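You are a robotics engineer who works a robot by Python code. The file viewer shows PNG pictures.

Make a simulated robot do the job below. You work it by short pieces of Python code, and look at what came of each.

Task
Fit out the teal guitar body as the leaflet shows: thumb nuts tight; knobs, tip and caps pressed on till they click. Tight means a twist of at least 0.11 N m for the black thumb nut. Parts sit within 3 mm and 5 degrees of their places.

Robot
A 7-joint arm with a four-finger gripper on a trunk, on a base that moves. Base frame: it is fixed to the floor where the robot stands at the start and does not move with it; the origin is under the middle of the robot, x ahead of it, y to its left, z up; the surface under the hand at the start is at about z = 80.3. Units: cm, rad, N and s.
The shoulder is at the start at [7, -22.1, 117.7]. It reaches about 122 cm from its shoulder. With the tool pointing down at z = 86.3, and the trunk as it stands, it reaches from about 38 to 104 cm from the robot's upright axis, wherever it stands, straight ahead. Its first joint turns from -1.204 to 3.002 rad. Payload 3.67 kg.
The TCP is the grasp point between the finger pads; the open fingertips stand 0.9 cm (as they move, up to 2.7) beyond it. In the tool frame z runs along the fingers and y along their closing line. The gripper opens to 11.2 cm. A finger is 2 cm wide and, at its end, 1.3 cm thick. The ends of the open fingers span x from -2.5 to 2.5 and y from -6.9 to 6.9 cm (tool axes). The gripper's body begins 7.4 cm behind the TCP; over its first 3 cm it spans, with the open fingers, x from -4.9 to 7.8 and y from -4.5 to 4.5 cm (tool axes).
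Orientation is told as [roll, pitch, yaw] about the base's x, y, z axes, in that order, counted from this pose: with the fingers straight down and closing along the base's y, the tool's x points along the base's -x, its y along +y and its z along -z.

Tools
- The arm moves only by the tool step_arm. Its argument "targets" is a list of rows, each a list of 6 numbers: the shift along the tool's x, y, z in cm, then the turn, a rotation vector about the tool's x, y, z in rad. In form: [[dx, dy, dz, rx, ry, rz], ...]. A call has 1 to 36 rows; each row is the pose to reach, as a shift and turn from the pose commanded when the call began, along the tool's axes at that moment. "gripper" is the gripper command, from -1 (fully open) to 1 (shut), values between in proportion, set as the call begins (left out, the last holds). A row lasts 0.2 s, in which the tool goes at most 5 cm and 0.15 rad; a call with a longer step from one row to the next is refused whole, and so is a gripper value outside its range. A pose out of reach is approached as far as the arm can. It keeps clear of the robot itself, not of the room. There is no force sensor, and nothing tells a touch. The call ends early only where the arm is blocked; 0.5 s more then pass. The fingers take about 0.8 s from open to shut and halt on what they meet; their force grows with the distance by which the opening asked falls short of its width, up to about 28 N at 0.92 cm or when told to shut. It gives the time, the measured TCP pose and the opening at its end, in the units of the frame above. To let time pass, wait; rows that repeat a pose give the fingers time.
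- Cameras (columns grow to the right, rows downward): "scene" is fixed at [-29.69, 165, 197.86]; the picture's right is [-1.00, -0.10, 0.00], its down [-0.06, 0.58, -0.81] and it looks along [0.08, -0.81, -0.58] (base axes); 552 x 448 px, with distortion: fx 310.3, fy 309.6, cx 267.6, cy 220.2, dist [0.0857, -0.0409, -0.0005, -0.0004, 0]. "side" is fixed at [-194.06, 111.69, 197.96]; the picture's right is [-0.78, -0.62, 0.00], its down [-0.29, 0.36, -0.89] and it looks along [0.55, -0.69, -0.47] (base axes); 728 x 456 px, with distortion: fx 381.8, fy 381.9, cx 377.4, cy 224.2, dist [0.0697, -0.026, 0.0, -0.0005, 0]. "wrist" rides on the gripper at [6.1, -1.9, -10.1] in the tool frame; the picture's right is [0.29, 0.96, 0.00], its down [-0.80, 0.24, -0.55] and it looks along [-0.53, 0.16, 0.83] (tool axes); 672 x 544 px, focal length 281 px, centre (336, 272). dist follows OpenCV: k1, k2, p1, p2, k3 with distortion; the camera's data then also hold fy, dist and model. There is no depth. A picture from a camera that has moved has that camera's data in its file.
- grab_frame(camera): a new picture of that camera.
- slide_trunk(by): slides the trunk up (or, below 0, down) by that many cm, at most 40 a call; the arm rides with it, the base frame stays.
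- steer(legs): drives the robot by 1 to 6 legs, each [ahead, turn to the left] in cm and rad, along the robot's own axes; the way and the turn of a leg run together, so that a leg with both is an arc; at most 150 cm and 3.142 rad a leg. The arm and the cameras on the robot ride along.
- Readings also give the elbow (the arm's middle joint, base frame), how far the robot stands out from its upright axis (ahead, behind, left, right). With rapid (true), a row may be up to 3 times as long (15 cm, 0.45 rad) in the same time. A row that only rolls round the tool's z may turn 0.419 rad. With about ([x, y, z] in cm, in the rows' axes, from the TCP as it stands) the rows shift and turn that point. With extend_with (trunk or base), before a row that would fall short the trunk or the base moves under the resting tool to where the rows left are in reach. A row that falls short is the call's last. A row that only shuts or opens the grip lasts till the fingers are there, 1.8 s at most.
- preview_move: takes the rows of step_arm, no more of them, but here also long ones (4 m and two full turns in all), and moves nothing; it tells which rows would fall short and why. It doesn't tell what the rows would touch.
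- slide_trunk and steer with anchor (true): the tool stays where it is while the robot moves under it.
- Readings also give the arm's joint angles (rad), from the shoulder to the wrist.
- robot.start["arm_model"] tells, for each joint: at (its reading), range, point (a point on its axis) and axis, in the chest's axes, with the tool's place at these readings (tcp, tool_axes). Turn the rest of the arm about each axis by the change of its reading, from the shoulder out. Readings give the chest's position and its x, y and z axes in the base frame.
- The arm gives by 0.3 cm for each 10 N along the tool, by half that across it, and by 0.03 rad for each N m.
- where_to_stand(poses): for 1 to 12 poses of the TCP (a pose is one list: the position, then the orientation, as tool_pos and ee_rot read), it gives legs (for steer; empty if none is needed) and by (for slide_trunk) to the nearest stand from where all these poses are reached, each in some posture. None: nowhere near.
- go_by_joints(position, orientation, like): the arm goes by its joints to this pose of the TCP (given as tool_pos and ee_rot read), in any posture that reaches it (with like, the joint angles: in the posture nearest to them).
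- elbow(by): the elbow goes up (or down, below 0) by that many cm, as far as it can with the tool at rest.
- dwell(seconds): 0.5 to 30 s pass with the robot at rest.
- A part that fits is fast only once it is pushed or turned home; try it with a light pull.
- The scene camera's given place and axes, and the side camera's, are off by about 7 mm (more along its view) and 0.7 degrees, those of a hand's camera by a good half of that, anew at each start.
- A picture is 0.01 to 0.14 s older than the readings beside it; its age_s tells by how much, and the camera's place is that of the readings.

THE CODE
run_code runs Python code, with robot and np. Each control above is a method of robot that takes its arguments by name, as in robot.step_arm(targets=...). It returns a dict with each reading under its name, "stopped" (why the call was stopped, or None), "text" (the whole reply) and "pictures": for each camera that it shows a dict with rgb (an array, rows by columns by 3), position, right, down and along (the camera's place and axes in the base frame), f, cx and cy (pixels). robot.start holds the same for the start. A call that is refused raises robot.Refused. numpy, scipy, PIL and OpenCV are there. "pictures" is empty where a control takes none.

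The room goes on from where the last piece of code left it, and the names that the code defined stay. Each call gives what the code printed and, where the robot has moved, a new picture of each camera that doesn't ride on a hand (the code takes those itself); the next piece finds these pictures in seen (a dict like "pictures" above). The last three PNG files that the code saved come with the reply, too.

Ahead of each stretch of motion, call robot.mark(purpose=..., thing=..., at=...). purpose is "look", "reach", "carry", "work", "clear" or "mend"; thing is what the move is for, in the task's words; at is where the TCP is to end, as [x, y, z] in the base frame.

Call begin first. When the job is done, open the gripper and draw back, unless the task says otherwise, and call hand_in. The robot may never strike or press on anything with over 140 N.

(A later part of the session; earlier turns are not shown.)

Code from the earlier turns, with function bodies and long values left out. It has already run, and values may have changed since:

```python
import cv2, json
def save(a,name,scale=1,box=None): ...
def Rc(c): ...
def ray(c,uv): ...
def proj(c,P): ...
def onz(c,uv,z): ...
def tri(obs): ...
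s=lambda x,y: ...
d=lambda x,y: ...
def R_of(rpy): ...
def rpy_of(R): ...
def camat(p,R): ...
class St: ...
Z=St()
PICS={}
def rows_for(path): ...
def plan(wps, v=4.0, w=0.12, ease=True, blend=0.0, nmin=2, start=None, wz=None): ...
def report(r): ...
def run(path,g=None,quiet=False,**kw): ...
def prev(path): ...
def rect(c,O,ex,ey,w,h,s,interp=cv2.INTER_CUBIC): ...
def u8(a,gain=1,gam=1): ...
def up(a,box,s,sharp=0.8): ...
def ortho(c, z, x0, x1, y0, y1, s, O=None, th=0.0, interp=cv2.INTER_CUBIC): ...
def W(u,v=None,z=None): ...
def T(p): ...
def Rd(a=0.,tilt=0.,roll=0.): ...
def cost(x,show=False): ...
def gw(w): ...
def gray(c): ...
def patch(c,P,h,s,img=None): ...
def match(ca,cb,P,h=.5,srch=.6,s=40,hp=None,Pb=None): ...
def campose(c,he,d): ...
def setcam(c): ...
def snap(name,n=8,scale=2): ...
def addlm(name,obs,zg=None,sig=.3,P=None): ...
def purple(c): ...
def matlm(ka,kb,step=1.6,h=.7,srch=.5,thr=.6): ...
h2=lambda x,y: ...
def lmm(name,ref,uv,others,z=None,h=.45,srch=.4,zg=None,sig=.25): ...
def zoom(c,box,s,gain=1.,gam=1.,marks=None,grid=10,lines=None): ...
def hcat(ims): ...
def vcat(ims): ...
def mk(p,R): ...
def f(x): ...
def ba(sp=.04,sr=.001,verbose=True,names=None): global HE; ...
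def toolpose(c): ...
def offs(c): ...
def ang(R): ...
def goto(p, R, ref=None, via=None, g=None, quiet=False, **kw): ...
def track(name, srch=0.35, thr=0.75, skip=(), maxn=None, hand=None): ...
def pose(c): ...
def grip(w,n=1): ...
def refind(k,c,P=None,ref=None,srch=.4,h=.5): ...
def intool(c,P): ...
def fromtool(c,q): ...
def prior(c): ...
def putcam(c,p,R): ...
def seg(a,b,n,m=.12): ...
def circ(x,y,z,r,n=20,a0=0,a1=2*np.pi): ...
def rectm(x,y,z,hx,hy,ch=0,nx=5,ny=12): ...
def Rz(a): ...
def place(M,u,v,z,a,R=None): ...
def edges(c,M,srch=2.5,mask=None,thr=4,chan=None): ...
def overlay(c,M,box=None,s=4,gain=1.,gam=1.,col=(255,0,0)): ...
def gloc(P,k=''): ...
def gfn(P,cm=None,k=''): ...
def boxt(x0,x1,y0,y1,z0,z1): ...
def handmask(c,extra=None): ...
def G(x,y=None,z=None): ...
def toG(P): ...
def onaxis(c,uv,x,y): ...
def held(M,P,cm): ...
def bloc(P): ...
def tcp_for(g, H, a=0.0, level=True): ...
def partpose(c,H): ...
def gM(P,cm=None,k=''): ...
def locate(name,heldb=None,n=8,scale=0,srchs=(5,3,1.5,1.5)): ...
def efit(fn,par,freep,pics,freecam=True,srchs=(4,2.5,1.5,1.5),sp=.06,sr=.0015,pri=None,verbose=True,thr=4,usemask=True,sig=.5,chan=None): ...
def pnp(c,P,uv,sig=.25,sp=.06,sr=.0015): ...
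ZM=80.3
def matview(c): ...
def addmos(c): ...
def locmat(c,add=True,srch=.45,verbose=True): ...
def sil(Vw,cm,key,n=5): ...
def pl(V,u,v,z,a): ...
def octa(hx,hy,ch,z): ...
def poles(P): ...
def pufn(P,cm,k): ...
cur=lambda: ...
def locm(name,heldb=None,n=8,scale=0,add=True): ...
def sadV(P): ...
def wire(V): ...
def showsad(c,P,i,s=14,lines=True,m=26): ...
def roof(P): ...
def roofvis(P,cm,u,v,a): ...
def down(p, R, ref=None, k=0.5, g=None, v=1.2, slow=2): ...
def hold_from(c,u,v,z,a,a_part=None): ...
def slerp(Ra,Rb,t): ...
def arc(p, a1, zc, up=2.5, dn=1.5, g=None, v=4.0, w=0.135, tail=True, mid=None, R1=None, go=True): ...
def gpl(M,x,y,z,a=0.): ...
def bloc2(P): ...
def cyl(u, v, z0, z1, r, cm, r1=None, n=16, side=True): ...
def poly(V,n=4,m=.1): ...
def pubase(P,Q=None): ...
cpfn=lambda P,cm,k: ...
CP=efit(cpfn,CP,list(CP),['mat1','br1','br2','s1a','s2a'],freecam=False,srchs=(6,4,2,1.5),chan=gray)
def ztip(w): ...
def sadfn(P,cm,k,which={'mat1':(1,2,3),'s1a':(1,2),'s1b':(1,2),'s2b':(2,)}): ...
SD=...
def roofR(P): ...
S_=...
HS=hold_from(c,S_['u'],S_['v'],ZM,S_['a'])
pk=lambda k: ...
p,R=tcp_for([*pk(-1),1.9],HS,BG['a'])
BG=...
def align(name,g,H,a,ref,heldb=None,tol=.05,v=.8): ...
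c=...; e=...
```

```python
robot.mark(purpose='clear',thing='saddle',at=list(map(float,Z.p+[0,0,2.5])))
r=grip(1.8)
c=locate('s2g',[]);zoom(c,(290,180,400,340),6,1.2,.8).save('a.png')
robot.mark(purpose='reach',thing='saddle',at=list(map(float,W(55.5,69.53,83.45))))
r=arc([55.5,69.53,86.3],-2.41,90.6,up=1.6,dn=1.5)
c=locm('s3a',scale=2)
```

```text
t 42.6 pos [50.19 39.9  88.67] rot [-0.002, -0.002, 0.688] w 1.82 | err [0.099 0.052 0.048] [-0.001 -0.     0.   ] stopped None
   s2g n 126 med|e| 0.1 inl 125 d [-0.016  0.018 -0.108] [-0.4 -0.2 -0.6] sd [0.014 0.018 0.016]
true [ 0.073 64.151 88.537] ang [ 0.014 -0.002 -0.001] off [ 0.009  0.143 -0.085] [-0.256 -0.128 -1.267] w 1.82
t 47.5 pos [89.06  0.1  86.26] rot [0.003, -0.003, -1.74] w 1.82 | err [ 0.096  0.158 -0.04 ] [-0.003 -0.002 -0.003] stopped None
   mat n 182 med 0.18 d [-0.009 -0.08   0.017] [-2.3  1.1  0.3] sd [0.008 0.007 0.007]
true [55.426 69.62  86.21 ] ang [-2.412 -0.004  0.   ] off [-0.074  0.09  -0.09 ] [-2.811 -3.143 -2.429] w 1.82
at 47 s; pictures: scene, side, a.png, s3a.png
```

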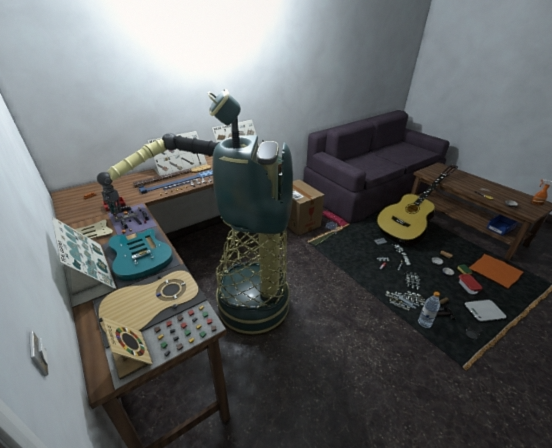

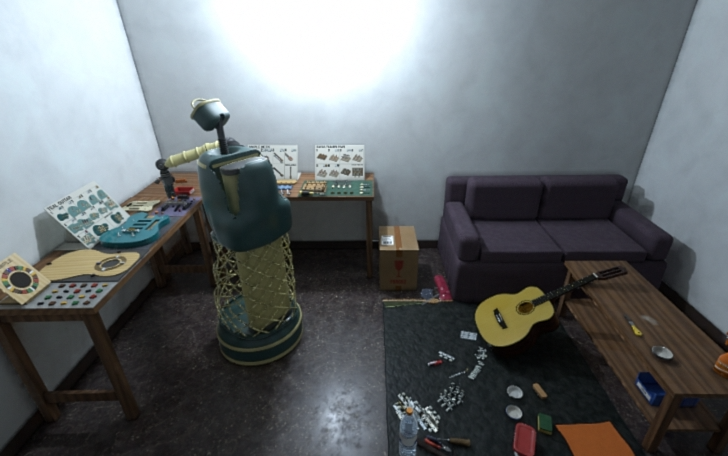

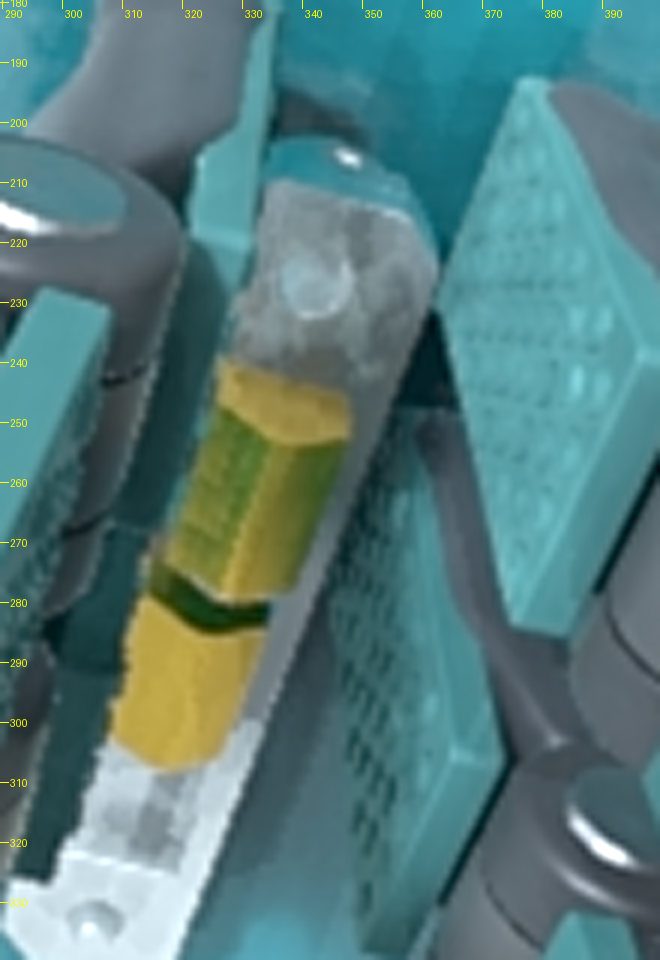

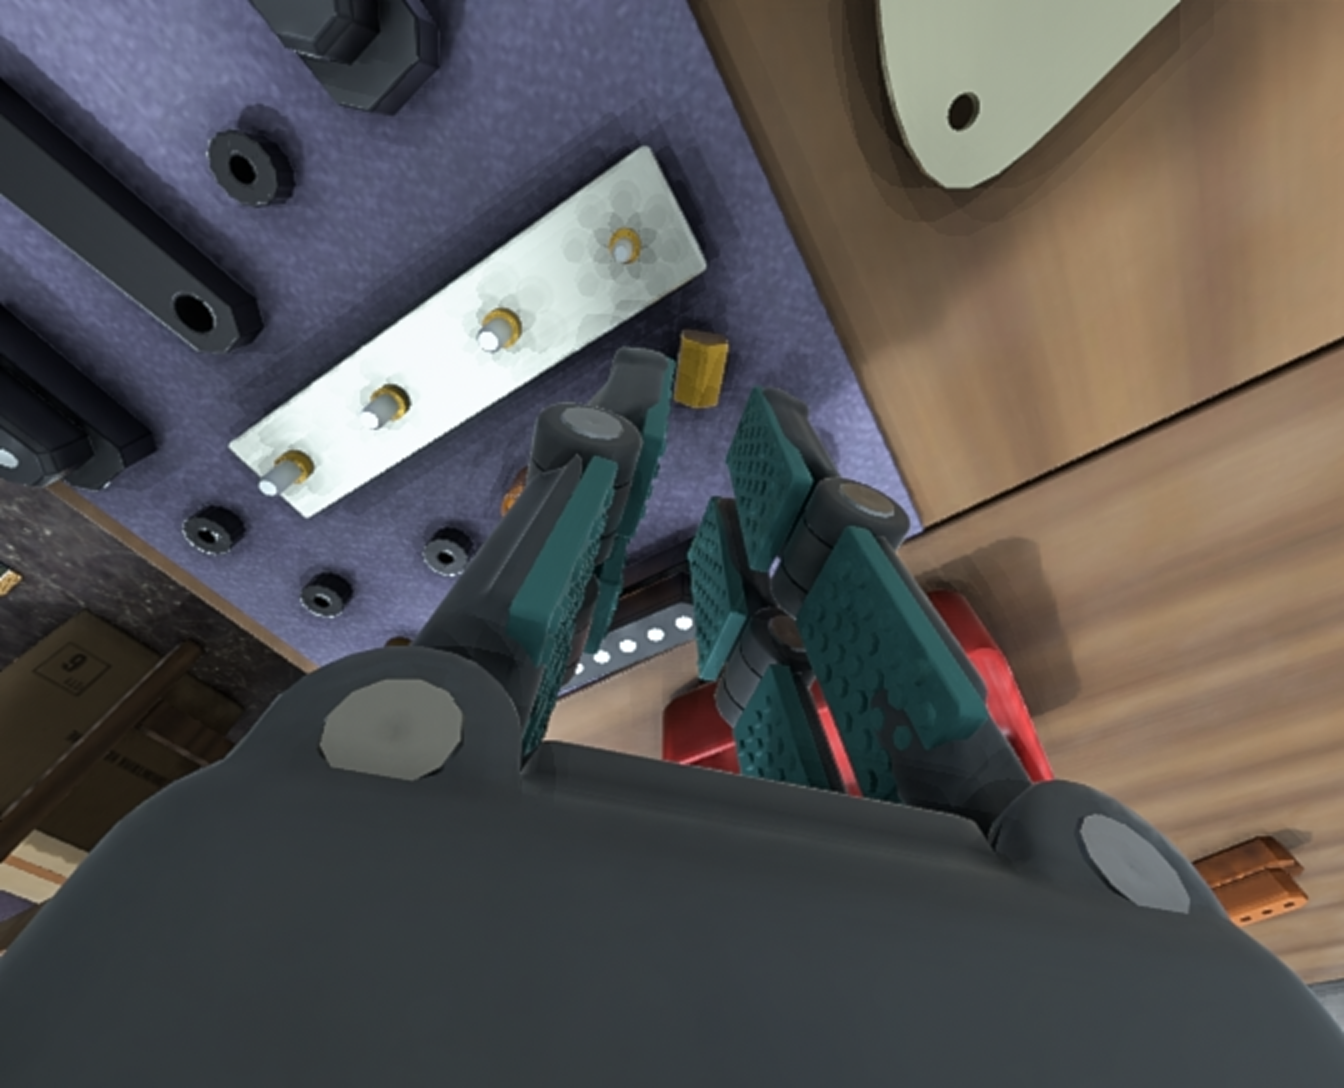

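```python
def sadfn(P,cm,k,which={'mat1':(3,),'s3a':(3,)}):
    return np.concatenate([place(roof(P),P[f'u{i}'],P[f'v{i}'],ZM,P[f'a{i}']) for i in which[k]])
SD=efit(sadfn,SD,['u3','v3','a3'],['mat1','s3a'],freecam=False,srchs=(2,1.5,1.5),usemask=False,chan=gray)
CP=efit(cpfn,CP,list(CP),['mat1','br1','br2','s1a','s2a','s3a'],freecam=False,srchs=(2,1.5),chan=gray)
redc=lambda c:(c['f32'][...,0]-c['f32'][...,2]).astype(np.float32)
KN=dict(r=1.1,rt=1.05,h=1.4,u1=34.13,v1=70.44,u2=55.2,v2=64.55,u3=58.8,v3=71.05)
kw_={'mat1':(1,2),'br1':(1,2),'br2':(1,),'s2a':(2,3),'s1a':(1,)}
knfn=lambda P,cm,k:np.concatenate([cyl(P[f'u{i}'],P[f'v{i}'],ZM,ZM+P['h'],P['r'],cm,P['rt']) for i in kw_[k]])
KN=efit(knfn,KN,list(KN),list(kw_),freecam=False,srchs=(4,3,2,1.5),usemask=True)
hcat([overlay(PICS[k],cyl(KN[f'u{i}'],KN[f'v{i}'],ZM,ZM+KN['h'],KN['r'],PICS[k],KN['rt']),None,7) for k,i in(('s2a',3),('br2',1),('mat1',1))]).save('a.png')
def foot(u,v,a,w,t=1.27):
    X=np.array([np.sin(a),-np.cos(a)]);Y=np.array([-np.cos(a),-np.sin(a)])
    return [np.array([[u,v]+X*x+Y*sg*y for x,y in((x0,w/2),(x1,w/2),(x1,w/2+t),(x0,w/2+t))]) for sg in(-1,1) for x0,x1 in((.5,2.5),(-2.5,-.5))]
def dens(Pg,n=25): return np.concatenate([a+(b-a)*np.linspace(0,1,n)[:,None] for a,b in zip(Pg,np.roll(Pg,-1,0))])
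def rct(u,v,a,hx,hy,ch=0.): return np.array(octa(hx,hy,ch+1e-3,0))[:,:2]@Rz(a)[:2,:2].T+[u,v]
def dsk(u,v,r): return circ(u,v,0,r,32)[:,:2]
def clear(F,O): return min(-cv2.pointPolygonTest(np.array(O,np.float32),(float(p[0]),float(p[1])),True) for f in F for p in dens(f))
OB=dict(cp=rct(CP['u'],CP['v'],CP['a'],CP['hx']+.03,CP['hy']+.03),K3=dsk(KN['u3'],KN['v3'],KN['r']),K2=dsk(KN['u2'],KN['v2'],KN['r']),S3=rct(SD['u3'],SD['v3'],SD['a3'],.6,.85))
for a in(-2.35,-2.41,-2.45):
  for x in(1.8,2.0):
    for y in(0,.08):
      u,v=np.array([SD['u3'],SD['v3']])-x*np.array([np.sin(a),-np.cos(a)])+y*np.array([-np.cos(a),-np.sin(a)])
      print(a,x,y,round(u,2),round(v,2),{k:round(clear(foot(u,v,a,1.82),o),2) for k,o in OB.items()})
```

```text
u3=54.227(0.008) v3=70.915(0.008) a3=0.880(0.012)
   mat1 n 26 med|e| 0.17 inl 21
   s3a n 26 med|e| 0.1 inl 26
u=50.500(0.004) v=65.418(0.005) a=-0.028(0.001) hx=1.392(0.003) hy=6.966(0.005) h=1.299(0.005)
   mat1 n 60 med|e| 0.1 inl 60
   br1 n 57 med|e| 0.22 inl 56
   br2 n 39 med|e| 0.25 inl 36
   s1a n 15 med|e| 0.17 inl 15
   s2a n 39 med|e| 0.1 inl 38
   s3a n 60 med|e| 0.23 inl 57
r=1.074(0.009) rt=1.090(0.008) h=1.446(0.015) u1=34.145(0.009) v1=70.474(0.011) u2=55.272(0.014) v2=64.638(0.011) u3=58.815(0.037) v3=71.024(0.021)
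   mat1 n 50 med|e| 0.21 inl 44
   br1 n 39 med|e| 0.19 inl 33
   br2 n 20 med|e| 0.15 inl 19
   s2a n 24 med|e| 0.17 inl 24
   s1a n 14 med|e| 0.16 inl 14
-2.35 1.8 0 55.51 69.65 {'cp': 0.15, 'K3': 0.05, 'K2': 0.7, 'S3': 0.24}
-2.35 1.8 0.08 55.56 69.71 {'cp': 0.2, 'K3': -0.03, 'K2': 0.77, 'S3': 0.16}
-2.35 2.0 0 55.65 69.51 {'cp': 0.29, 'K3': 0.05, 'K2': 0.62, 'S3': 0.24}
-2.35 2.0 0.08 55.71 69.57 {'cp': 0.35, 'K3': -0.03, 'K2': 0.69, 'S3': 0.18}
-2.41 1.8 0 55.43 69.58 {'cp': 0.08, 'K3': 0.23, 'K2': 0.56, 'S3': 0.19}
-2.41 1.8 0.08 55.49 69.63 {'cp': 0.14, 'K3': 0.16, 'K2': 0.63, 'S3': 0.12}
-2.41 2.0 0 55.56 69.43 {'cp': 0.22, 'K3': 0.23, 'K2': 0.44, 'S3': 0.19}
-2.41 2.0 0.08 55.62 69.48 {'cp': 0.28, 'K3': 0.16, 'K2': 0.51, 'S3': 0.15}
-2.45 1.8 0 55.37 69.53 {'cp': 0.05, 'K3': 0.35, 'K2': 0.51, 'S3': 0.16}
-2.45 1.8 0.08 55.44 69.58 {'cp': 0.11, 'K3': 0.27, 'K2': 0.56, 'S3': 0.08}
-2.45 2.0 0 55.5 69.38 {'cp': 0.18, 'K3': 0.35, 'K2': 0.35, 'S3': 0.16}
-2.45 2.0 0.08 55.56 69.43 {'cp': 0.24, 'K3': 0.27, 'K2': 0.42, 'S3': 0.12}
at 47 s; pictures: a.png
```

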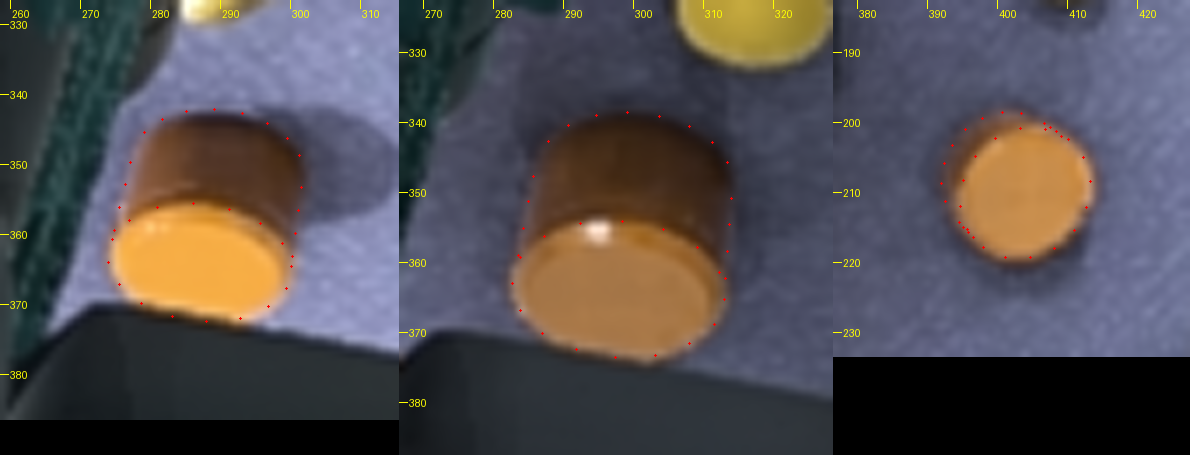

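```python
r=down([55.56,69.43,83.5],Rd(-2.41),c,k=.7,v=1.0)
c=locm('s3b')
p,R=toolpose(c);print({k:round(clear(foot(*T(p)[:2],ang(R)[0],1.82),o),2) for k,o in OB.items()})
zoom(c,(240,100,460,340),4,1.2,.8).save('a.png')
```

```text
t 49.0 pos [89.04 -0.17 83.5 ] rot [0.001, 0.004, -1.737] w 1.82 | err [ 0.134  0.077 -0.063] [ 0.001 -0.001 -0.002] stopped None
   mat n 141 med 0.21 d [-0.08  -0.109  0.02 ] [-2.   1.8 -0.2] sd [0.007 0.006 0.006]
true [55.506 69.303 83.499] ang [-2.412  0.004 -0.002] off [-0.106 -0.064 -0.064] [ 0.129  2.056 -3.33 ] w 1.82
{'cp': 0.17, 'K3': 0.36, 'K2': 0.31, 'S3': 0.07}
at 49 s; pictures: scene, side, a.png
```

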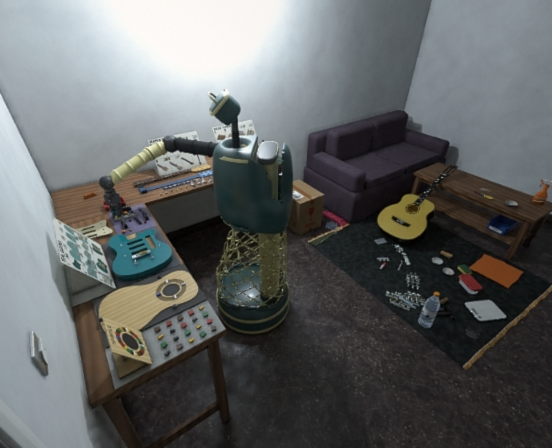

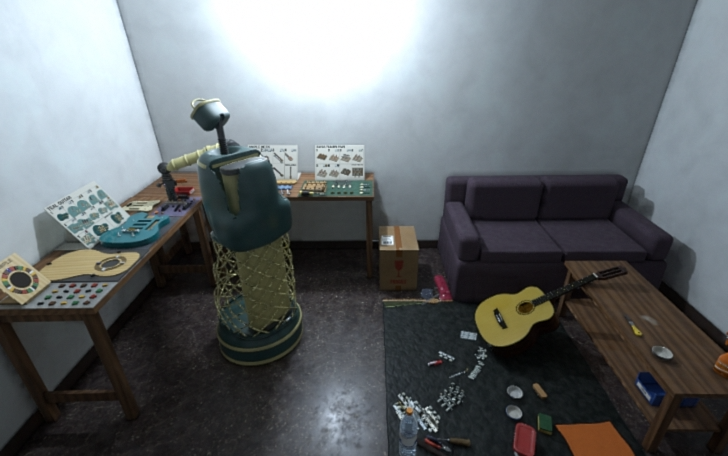

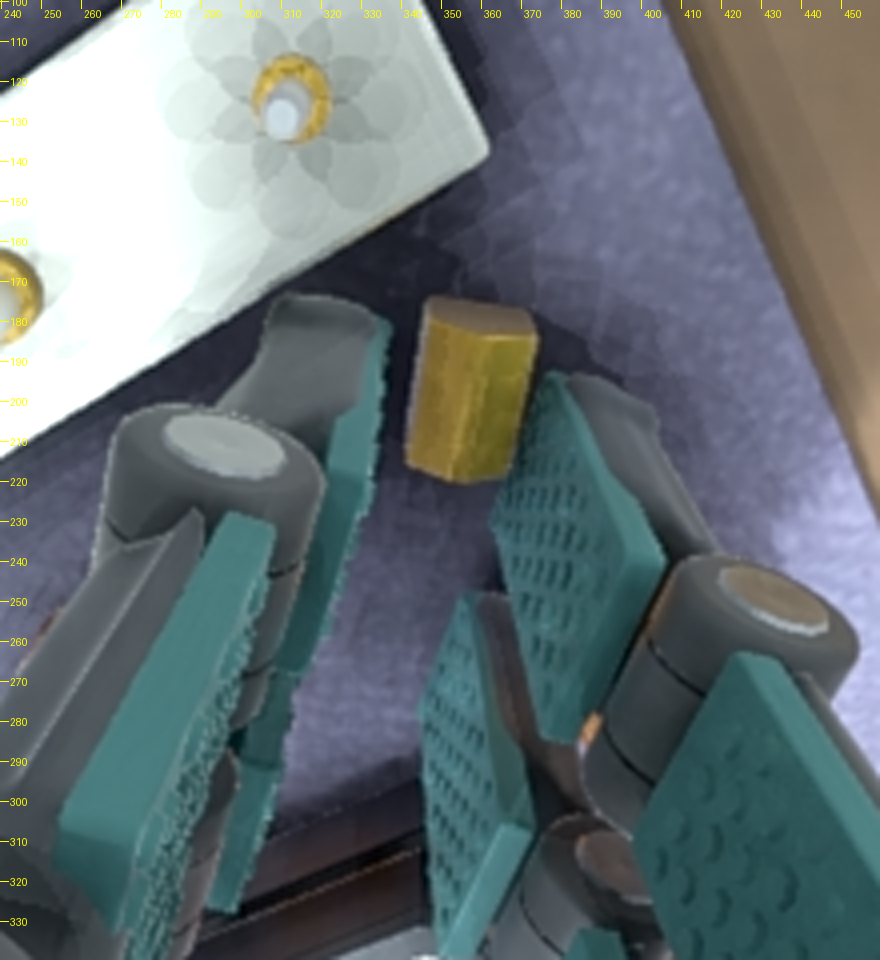

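```python
r=grip(.6)
c=locm('s3c',add=False)
def roofR2(P):
    L,Wd,h1,h2,t=[P[k] for k in('L','Wd','h1','h2','t')]
    return np.concatenate([seg((-Wd,-L,h1),(-Wd,L,h1),8)]+[seg((-Wd,sy*L,h1),(-t,sy*L,h2),4,.06) for sy in(-1,1)]+[seg((-t,sy*L,h2),(t,sy*L,h2),2,.05) for sy in(-1,1)])
HS=hold_from(c,SD['u3'],SD['v3'],ZM,ang(toolpose(c)[1])[0]);HS['x']=.025;print(HS)
HS=efit(lambda P,cm,k:held(roofR2(SD),P,cm),HS,['x','y','rz'],['s3c'],freecam=False,srchs=(2.5,1.5),usemask=False,pri=dict(x=.02,rz=.01,y=.1))
hcat([overlay(c,held(roof(SD),HS,c),(320,160,390,235),10,1.2,.8)]).save('a.png')
```

```text
t 50.1 pos [88.84 -0.2  83.45] rot [-0.001, 0.008, -1.741] w 1.26 | err [-0.066  0.047 -0.113] [ 0.005 -0.    -0.006] stopped None
   mat n 143 med 0.16 d [-0.043  0.024  0.042] [-2.1  1.7  0.8] sd [0.007 0.006 0.006]
true [55.583 69.286 83.489] ang [-2.412  0.005 -0.003] off [-0.028 -0.081 -0.074] [ 0.051  3.358 -3.231] w 1.26
{'x': 0.025, 'y': np.float64(-2.1025390694566393), 'h': np.float64(-3.1993652174999077), 'rx': np.float64(0.005216304534074724), 'ry': np.float64(0.0027841496210312317), 'rz': np.float64(-7.2615073018116456e-06)}
x=0.025(0.008) y=-2.010(0.009) rz=-0.001(0.009)
   s3c n 19 med|e| 0.2 inl 17
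at 50 s; pictures: scene, side, a.png
```

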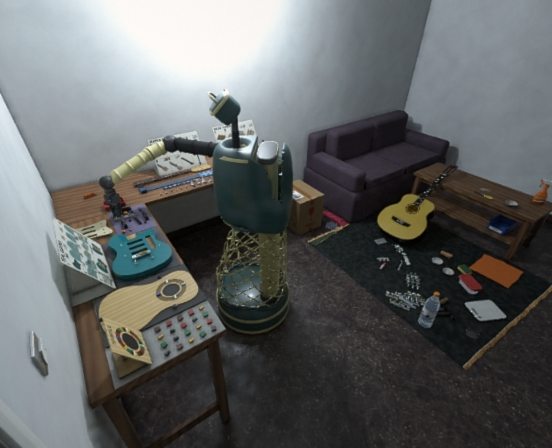

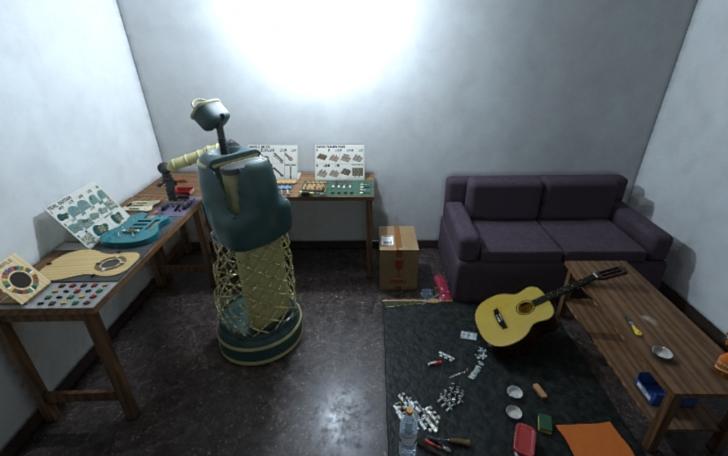

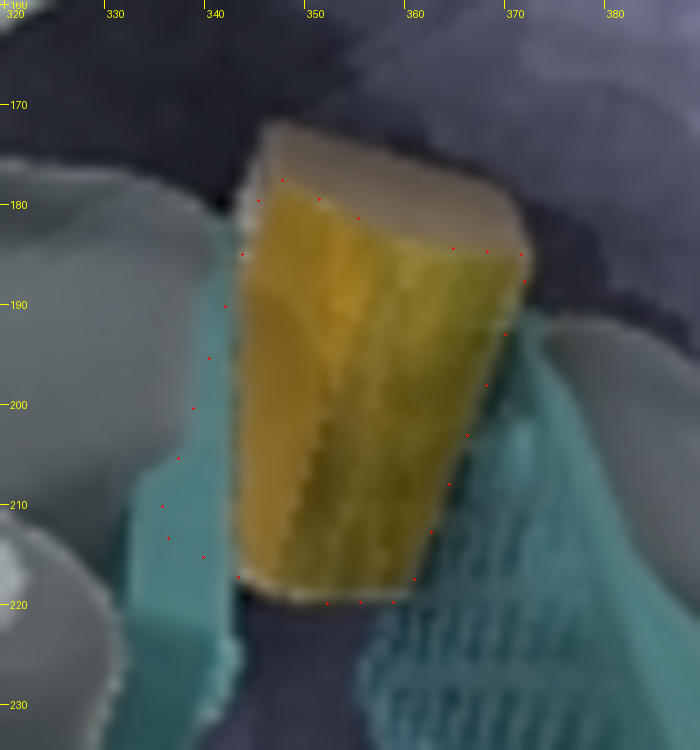

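```python
BG.update(x=-10.01,y=.045,a=.008)
p,R=tcp_for([*pk(1),1.9],HS,BG['a']);print(p,ang(R))
robot.mark(purpose='carry',thing='saddle',at=list(map(float,W(p-[0,0,.77]))))
r=arc(p,ang(R)[0],91.0,up=3.5,R1=R)
c=locate('s3d',[boxt(1.1,2.9,-.6,.6,1.9,3.2)])
print(partpose(c,HS),pk(1))
BG=efit(lambda P,cm,k:gpl(bloc2(P),P['x'],P['y'],P['z'],P['a']),BG,['x','y','a'],['s3d'],freecam=False,srchs=(2.5,1.5,1.5),pri=dict(a=.005,x=.03,y=.03))
H2=efit(lambda P,cm,k:held(roofR2(SD),P,cm),HS,['x','y'],['s3d'],freecam=False,srchs=(2,1.5),usemask=False,pri=dict(x=.02,rz=.01,y=.1))
overlay(c,np.r_[held(roof(SD),HS,c),gpl(bloc2(0),*BG.values())],(300,30,450,260),5,1.2,.8).save('a.png')
```

```text
[ 0.004 71.807 89.321] [ 0.018  0.005 -0.003]
t 55.2 pos [56.14 44.82 89.1 ] rot [-0.002, 0.001, 0.693] w 1.26 | err [-0.012  0.063 -0.221] [ 0.003 -0.003  0.002] stopped None
   s3d n 83 med|e| 0.11 inl 81 d [0.017 0.02  0.035] [-0.3 -1.2 -2.4] sd [0.018 0.018 0.009]
true [-0.072 71.836 89.121] ang [ 0.018  0.001 -0.004] off [-0.076  0.029 -0.2  ] [ 4.34  -1.22   0.049] w 1.26
(array([-10.098,   2.169,   1.692]), array([ 0.004, -0.001,  0.008])) [-10.027   2.125]
x=-10.024(0.005) y=0.044(0.005) a=-0.001(0.002)
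   s3d n 65 med|e| 0.24 inl 58
x=0.038(0.009) y=-2.011(0.010)
   s3d n 19 med|e| 0.33 inl 13
at 55 s; pictures: scene, side, a.png
```

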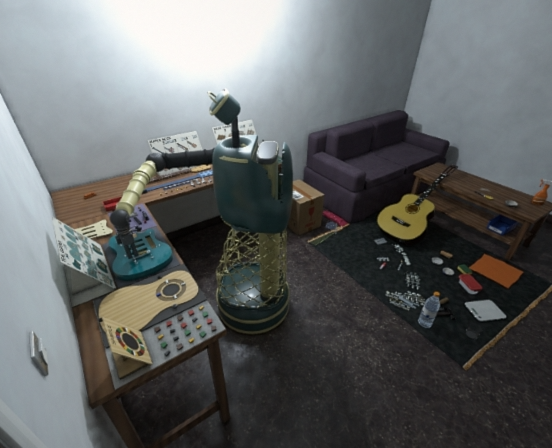

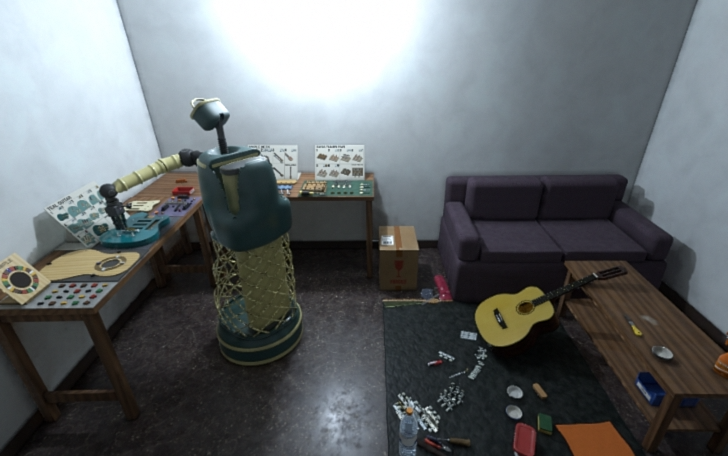

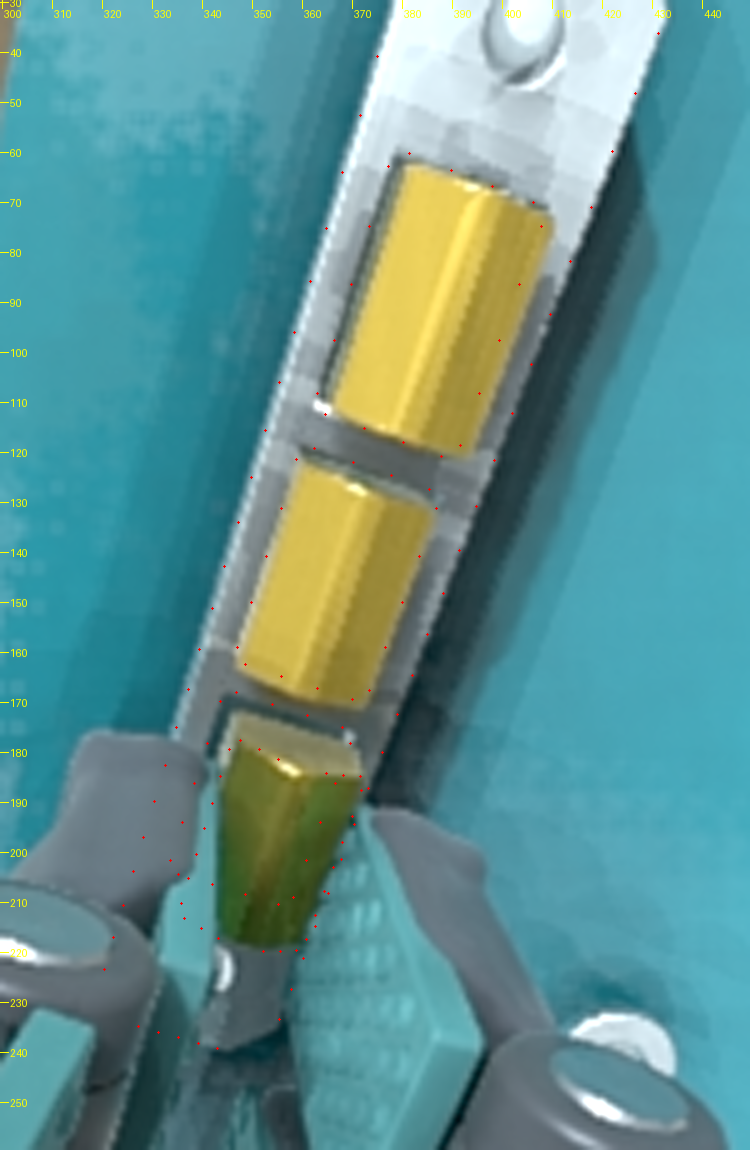

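```python
g=np.r_[pk(1),1.13];p,R=tcp_for(g,HS,BG['a']);dp,dR=offs(c)
r=goto(p,R,c,via=[([p[0],p[1],T(toolpose(c)[0])[2]-.05],R)],v=.22,quiet=True)
c=locate('s3e',[boxt(1.1,2.9,-.6,.6,1.9,3.2)]);print(partpose(c,HS),g)
overlay(c,np.r_[held(roof(SD),HS,c)],(300,30,450,260),5,1.2,.8).save('a.png')
```

```text
s3e n 82 med|e| 0.12 inl 81 d [ 0.015 -0.033 -0.07 ] [-0.5 -1.1 -1.5] sd [0.018 0.018 0.008]
true [ 0.128 71.842 88.572] ang [ 0.009  0.003 -0.004] off [ 0.026  0.065 -0.178] [ 6.148 -2.029  0.14 ] w 1.26
(array([-9.917,  2.164,  1.148]), array([ 0.002, -0.001, -0.001])) [-10.022   2.124   1.13 ]
at 57 s; pictures: scene, side, a.png
```

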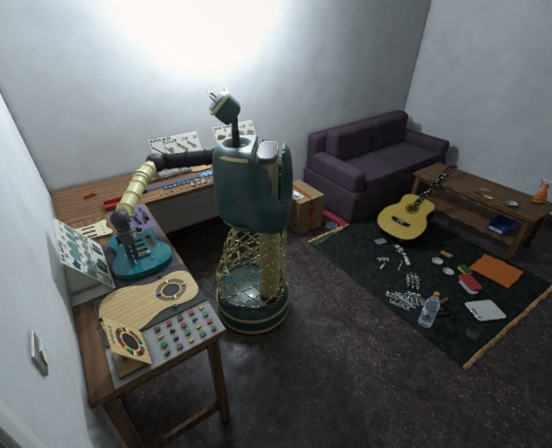

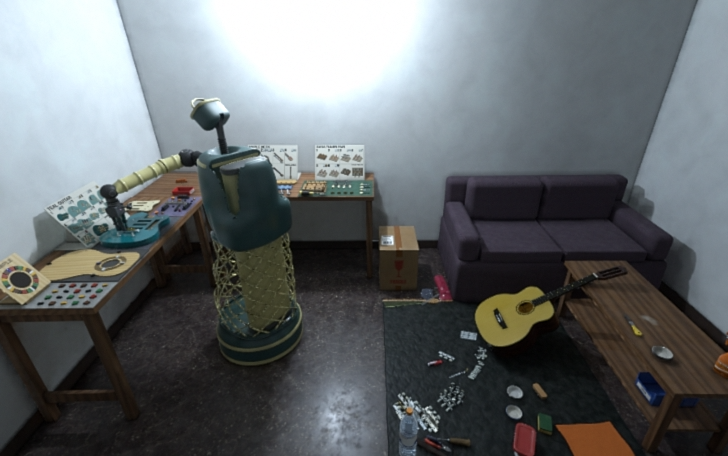

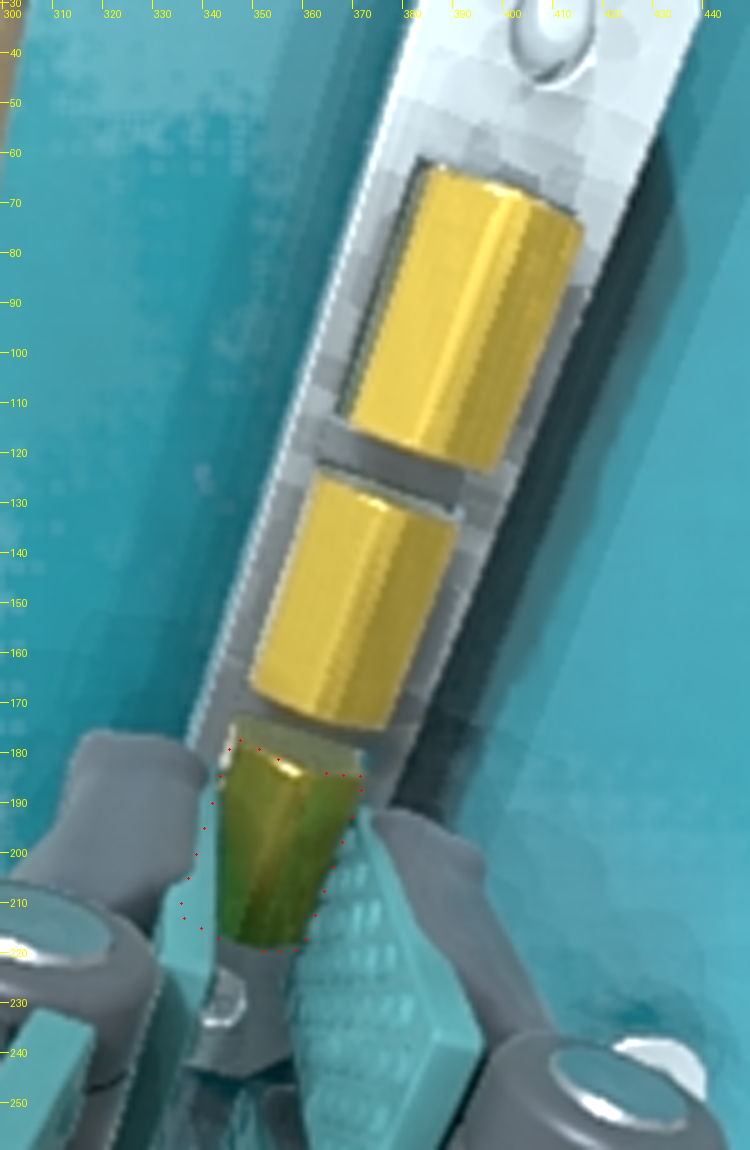

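```python
robot.mark(purpose='clear',thing='saddle',at=list(map(float,Z.p+[0,0,2.5])))
r=grip(1.8)
c=locate('s3f',[]);zoom(c,(300,30,450,260),4,1.2,.8).save('a.png')
def tploc(P): return np.r_[rectm(0,0,0,P['hx'],P['hy'],.55,3,18),circ(0,4.1,0,P['r'],14),circ(0,-4.1,0,P['r'],14)]
TP=dict(u=42.15,v=60.32,a=.14-np.pi/2,H=1.1,hx=.98,hy=5.1,r=.42)
tpfn=lambda P,cm,k:place(tploc(P),P['u'],P['v'],ZM+P['H'],P['a'])
TP=efit(tpfn,TP,list(TP),['mat1','br1','br2','br3','s2a','s3a'],freecam=False,srchs=(3,2,1.5,1.5))
vcat([overlay(PICS['br1'],tpfn(TP,0,0),None,7,2,.8),overlay(PICS['br2'],tpfn(TP,0,0),None,5,2,.8)]).save('b.png')
robot.mark(purpose='reach',thing='tailpiece',at=list(map(float,W(TP['u'],TP['v'],83.2))))
r=arc([TP['u'],TP['v'],85.6],TP['a'],90.6,up=1.6,dn=2.5,g=None)
c=locm('tpa',scale=2)
```

```text
t 57.1 pos [56.36 44.78 88.66] rot [0.0, 0.007, 0.685] w 1.85 | err [ 0.17   0.119 -0.09 ] [ 0.003 -0.001  0.003] stopped None
   s3f n 79 med|e| 0.13 inl 78 d [ 0.037 -0.058 -0.087] [-0.6 -1.9 -1.7] sd [0.018 0.018 0.008]
true [ 0.152 71.886 88.546] ang [ 0.009  0.006 -0.002] off [ 0.05   0.109 -0.204] [ 3.637 -0.358  0.198] w 1.85
u=42.213(0.005) v=60.285(0.003) a=-1.433(0.001) H=1.096(0.005) hx=0.835(0.003) hy=5.041(0.009) r=0.439(0.003)
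   mat1 n 65 med|e| 0.14 inl 42
   br1 n 61 med|e| 0.25 inl 55
   br2 n 48 med|e| 0.21 inl 42
   br3 n 52 med|e| 0.24 inl 43
   s2a n 48 med|e| 0.42 inl 32
   s3a n 34 med|e| 0.37 inl 30
t 60.6 pos [73.59  4.66 85.77] rot [0.003, 0.002, -0.76] w 1.85 | err [0.137 0.091 0.17 ] [ 0.004 -0.001  0.   ] stopped None
   mat n 258 med 0.12 d [ 0.053 -0.03   0.001] [-0.4 -2.6 -0.9] sd [0.006 0.005 0.003]
true [42.394 60.414 85.779] ang [-1.435 -0.001  0.002] off [0.181 0.13  0.179] [ 1.865 -1.076 -1.472] w 1.85
at 61 s; pictures: scene, side, a.png, b.png, tpa.png
```

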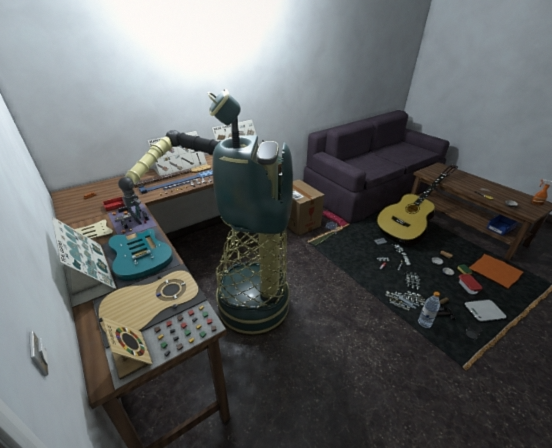

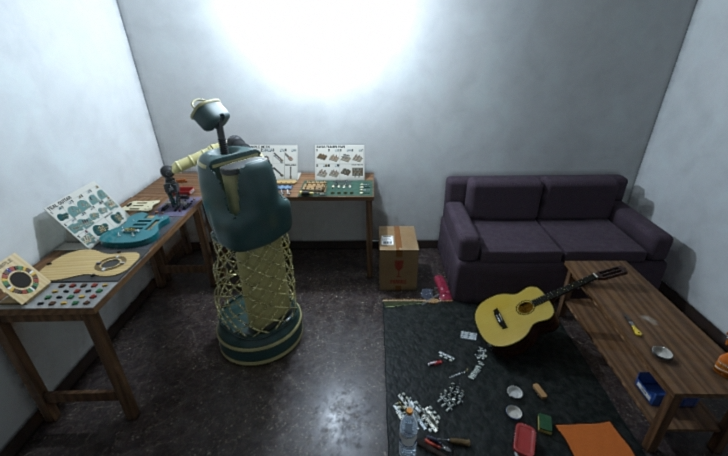

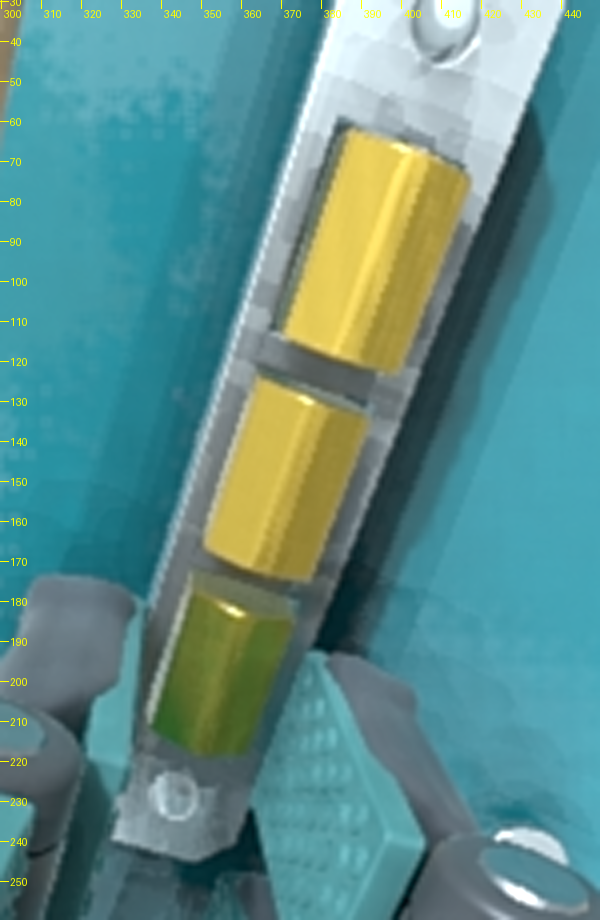

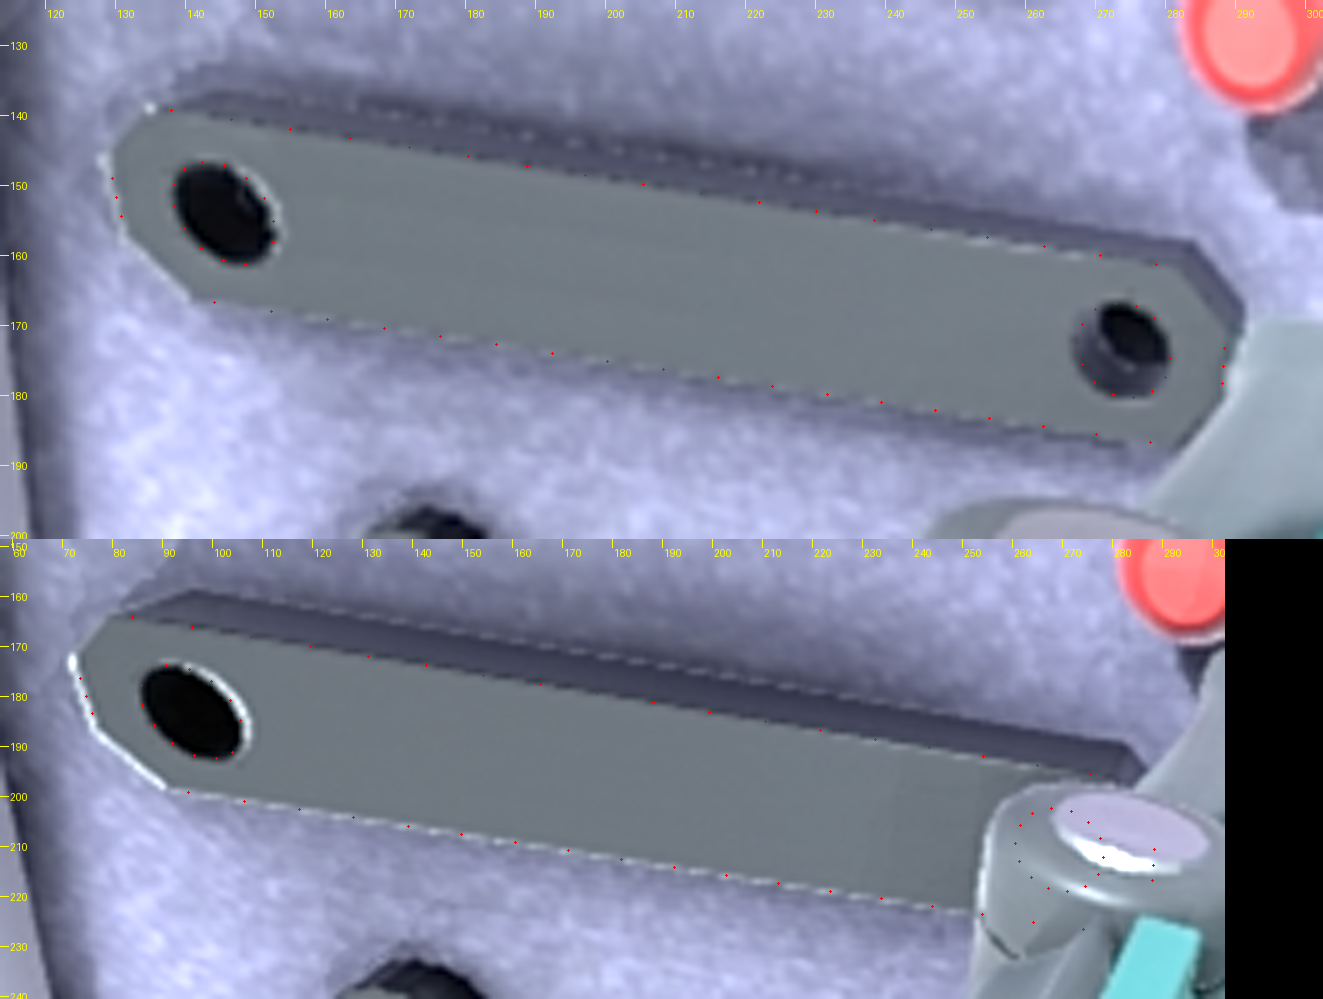

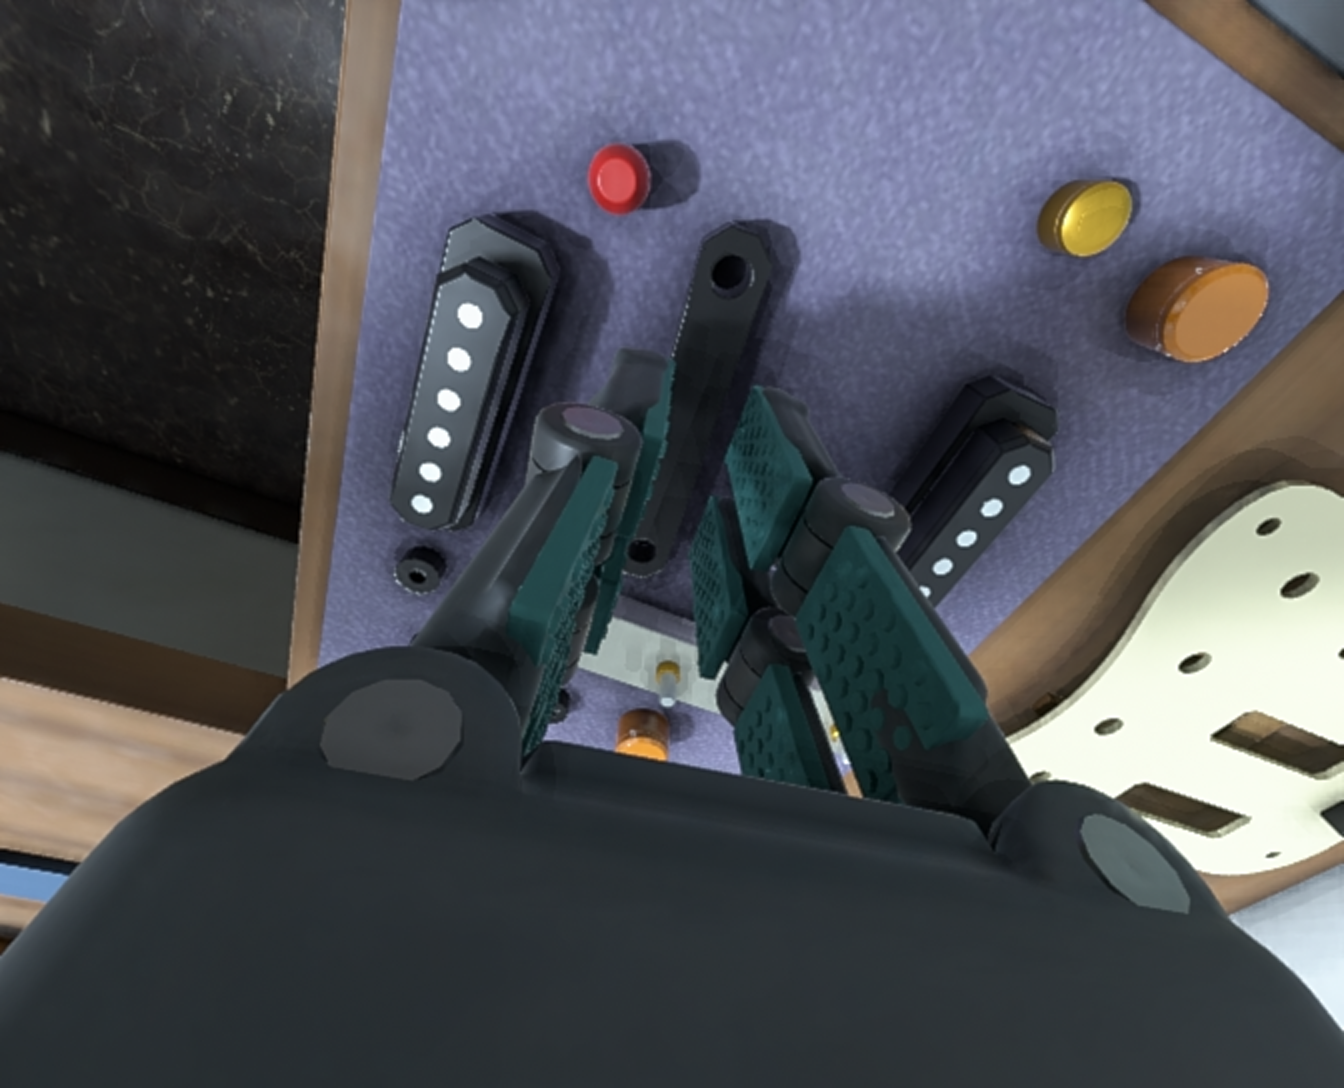

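```python
r=down([TP['u'],TP['v'],83.25],Rd(TP['a']),c,k=.6,v=.8,g=gw(2.6))
c=locm('tpb')
TP=efit(tpfn,TP,list(TP),['mat1','br1','br2','br3','s2a','s3a','tpa','tpb'],freecam=False,srchs=(2,1.5,1.5))
r=grip(.8)
c=locm('tpc',add=False)
HT=hold_from(c,TP['u'],TP['v'],ZM+TP['H'],TP['a']);print(HT)
HT=efit(lambda P,cm,k:held(tploc(TP),P,cm),HT,['x','y','rz'],['tpc'],freecam=False,srchs=(3,2,1.5),usemask=True)
overlay(c,held(tploc(TP),HT,c),None,5,2,.8).save('a.png')
```

```text
t 62.4 pos [73.44  4.62 83.  ] rot [0.003, 0.002, -0.76] w 2.62 | err [ 0.116  0.015 -0.142] [ 0.004 -0.002 -0.001] stopped None
   mat n 232 med 0.1 d [ 0.03  -0.023  0.028] [-0.6 -2.  -0.8] sd [0.004 0.004 0.002]
true [42.149 60.277 83.068] ang [-1.435 -0.001  0.001] off [ 0.044  0.07  -0.074] [ 2.651 -1.731 -2.408] w 2.62
u=42.207(0.003) v=60.286(0.002) a=-1.434(0.001) H=1.109(0.004) hx=0.848(0.002) hy=5.073(0.006) r=0.438(0.003)
   mat1 n 65 med|e| 0.25 inl 44
   br1 n 63 med|e| 0.29 inl 54
   br2 n 49 med|e| 0.25 inl 32
   br3 n 53 med|e| 0.32 inl 32
   s2a n 49 med|e| 0.29 inl 47
   s3a n 34 med|e| 0.21 inl 26
   tpa n 43 med|e| 0.25 inl 39
   tpb n 67 med|e| 0.2 inl 59
t 63.0 pos [73.46  4.6  82.99] rot [0.003, 0.002, -0.76] w 1.74 | err [ 0.136 -0.005 -0.152] [ 0.004 -0.002 -0.001] stopped None
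   mat n 237 med 0.09 d [ 0.022 -0.024  0.023] [-0.8 -2.2 -0.8] sd [0.004 0.004 0.002]
true [42.169 60.279 83.049] ang [-1.435 -0.002  0.001] off [ 0.064  0.072 -0.093] [ 2.36  -2.092 -2.524] w 1.74
{'x': np.float64(7.275872593995119e-05), 'y': np.float64(0.036440303049443915), 'h': np.float64(-1.6407819886106207), 'rx': np.float64(-0.0016023402458437642), 'ry': np.float64(-0.0010321918580469074), 'rz': np.float64(0.00046769324159354523)}
x=0.012(0.008) y=0.050(0.007) rz=-0.001(0.002)
   tpc n 40 med|e| 0.26 inl 32
at 63 s; pictures: scene, side, a.png
```

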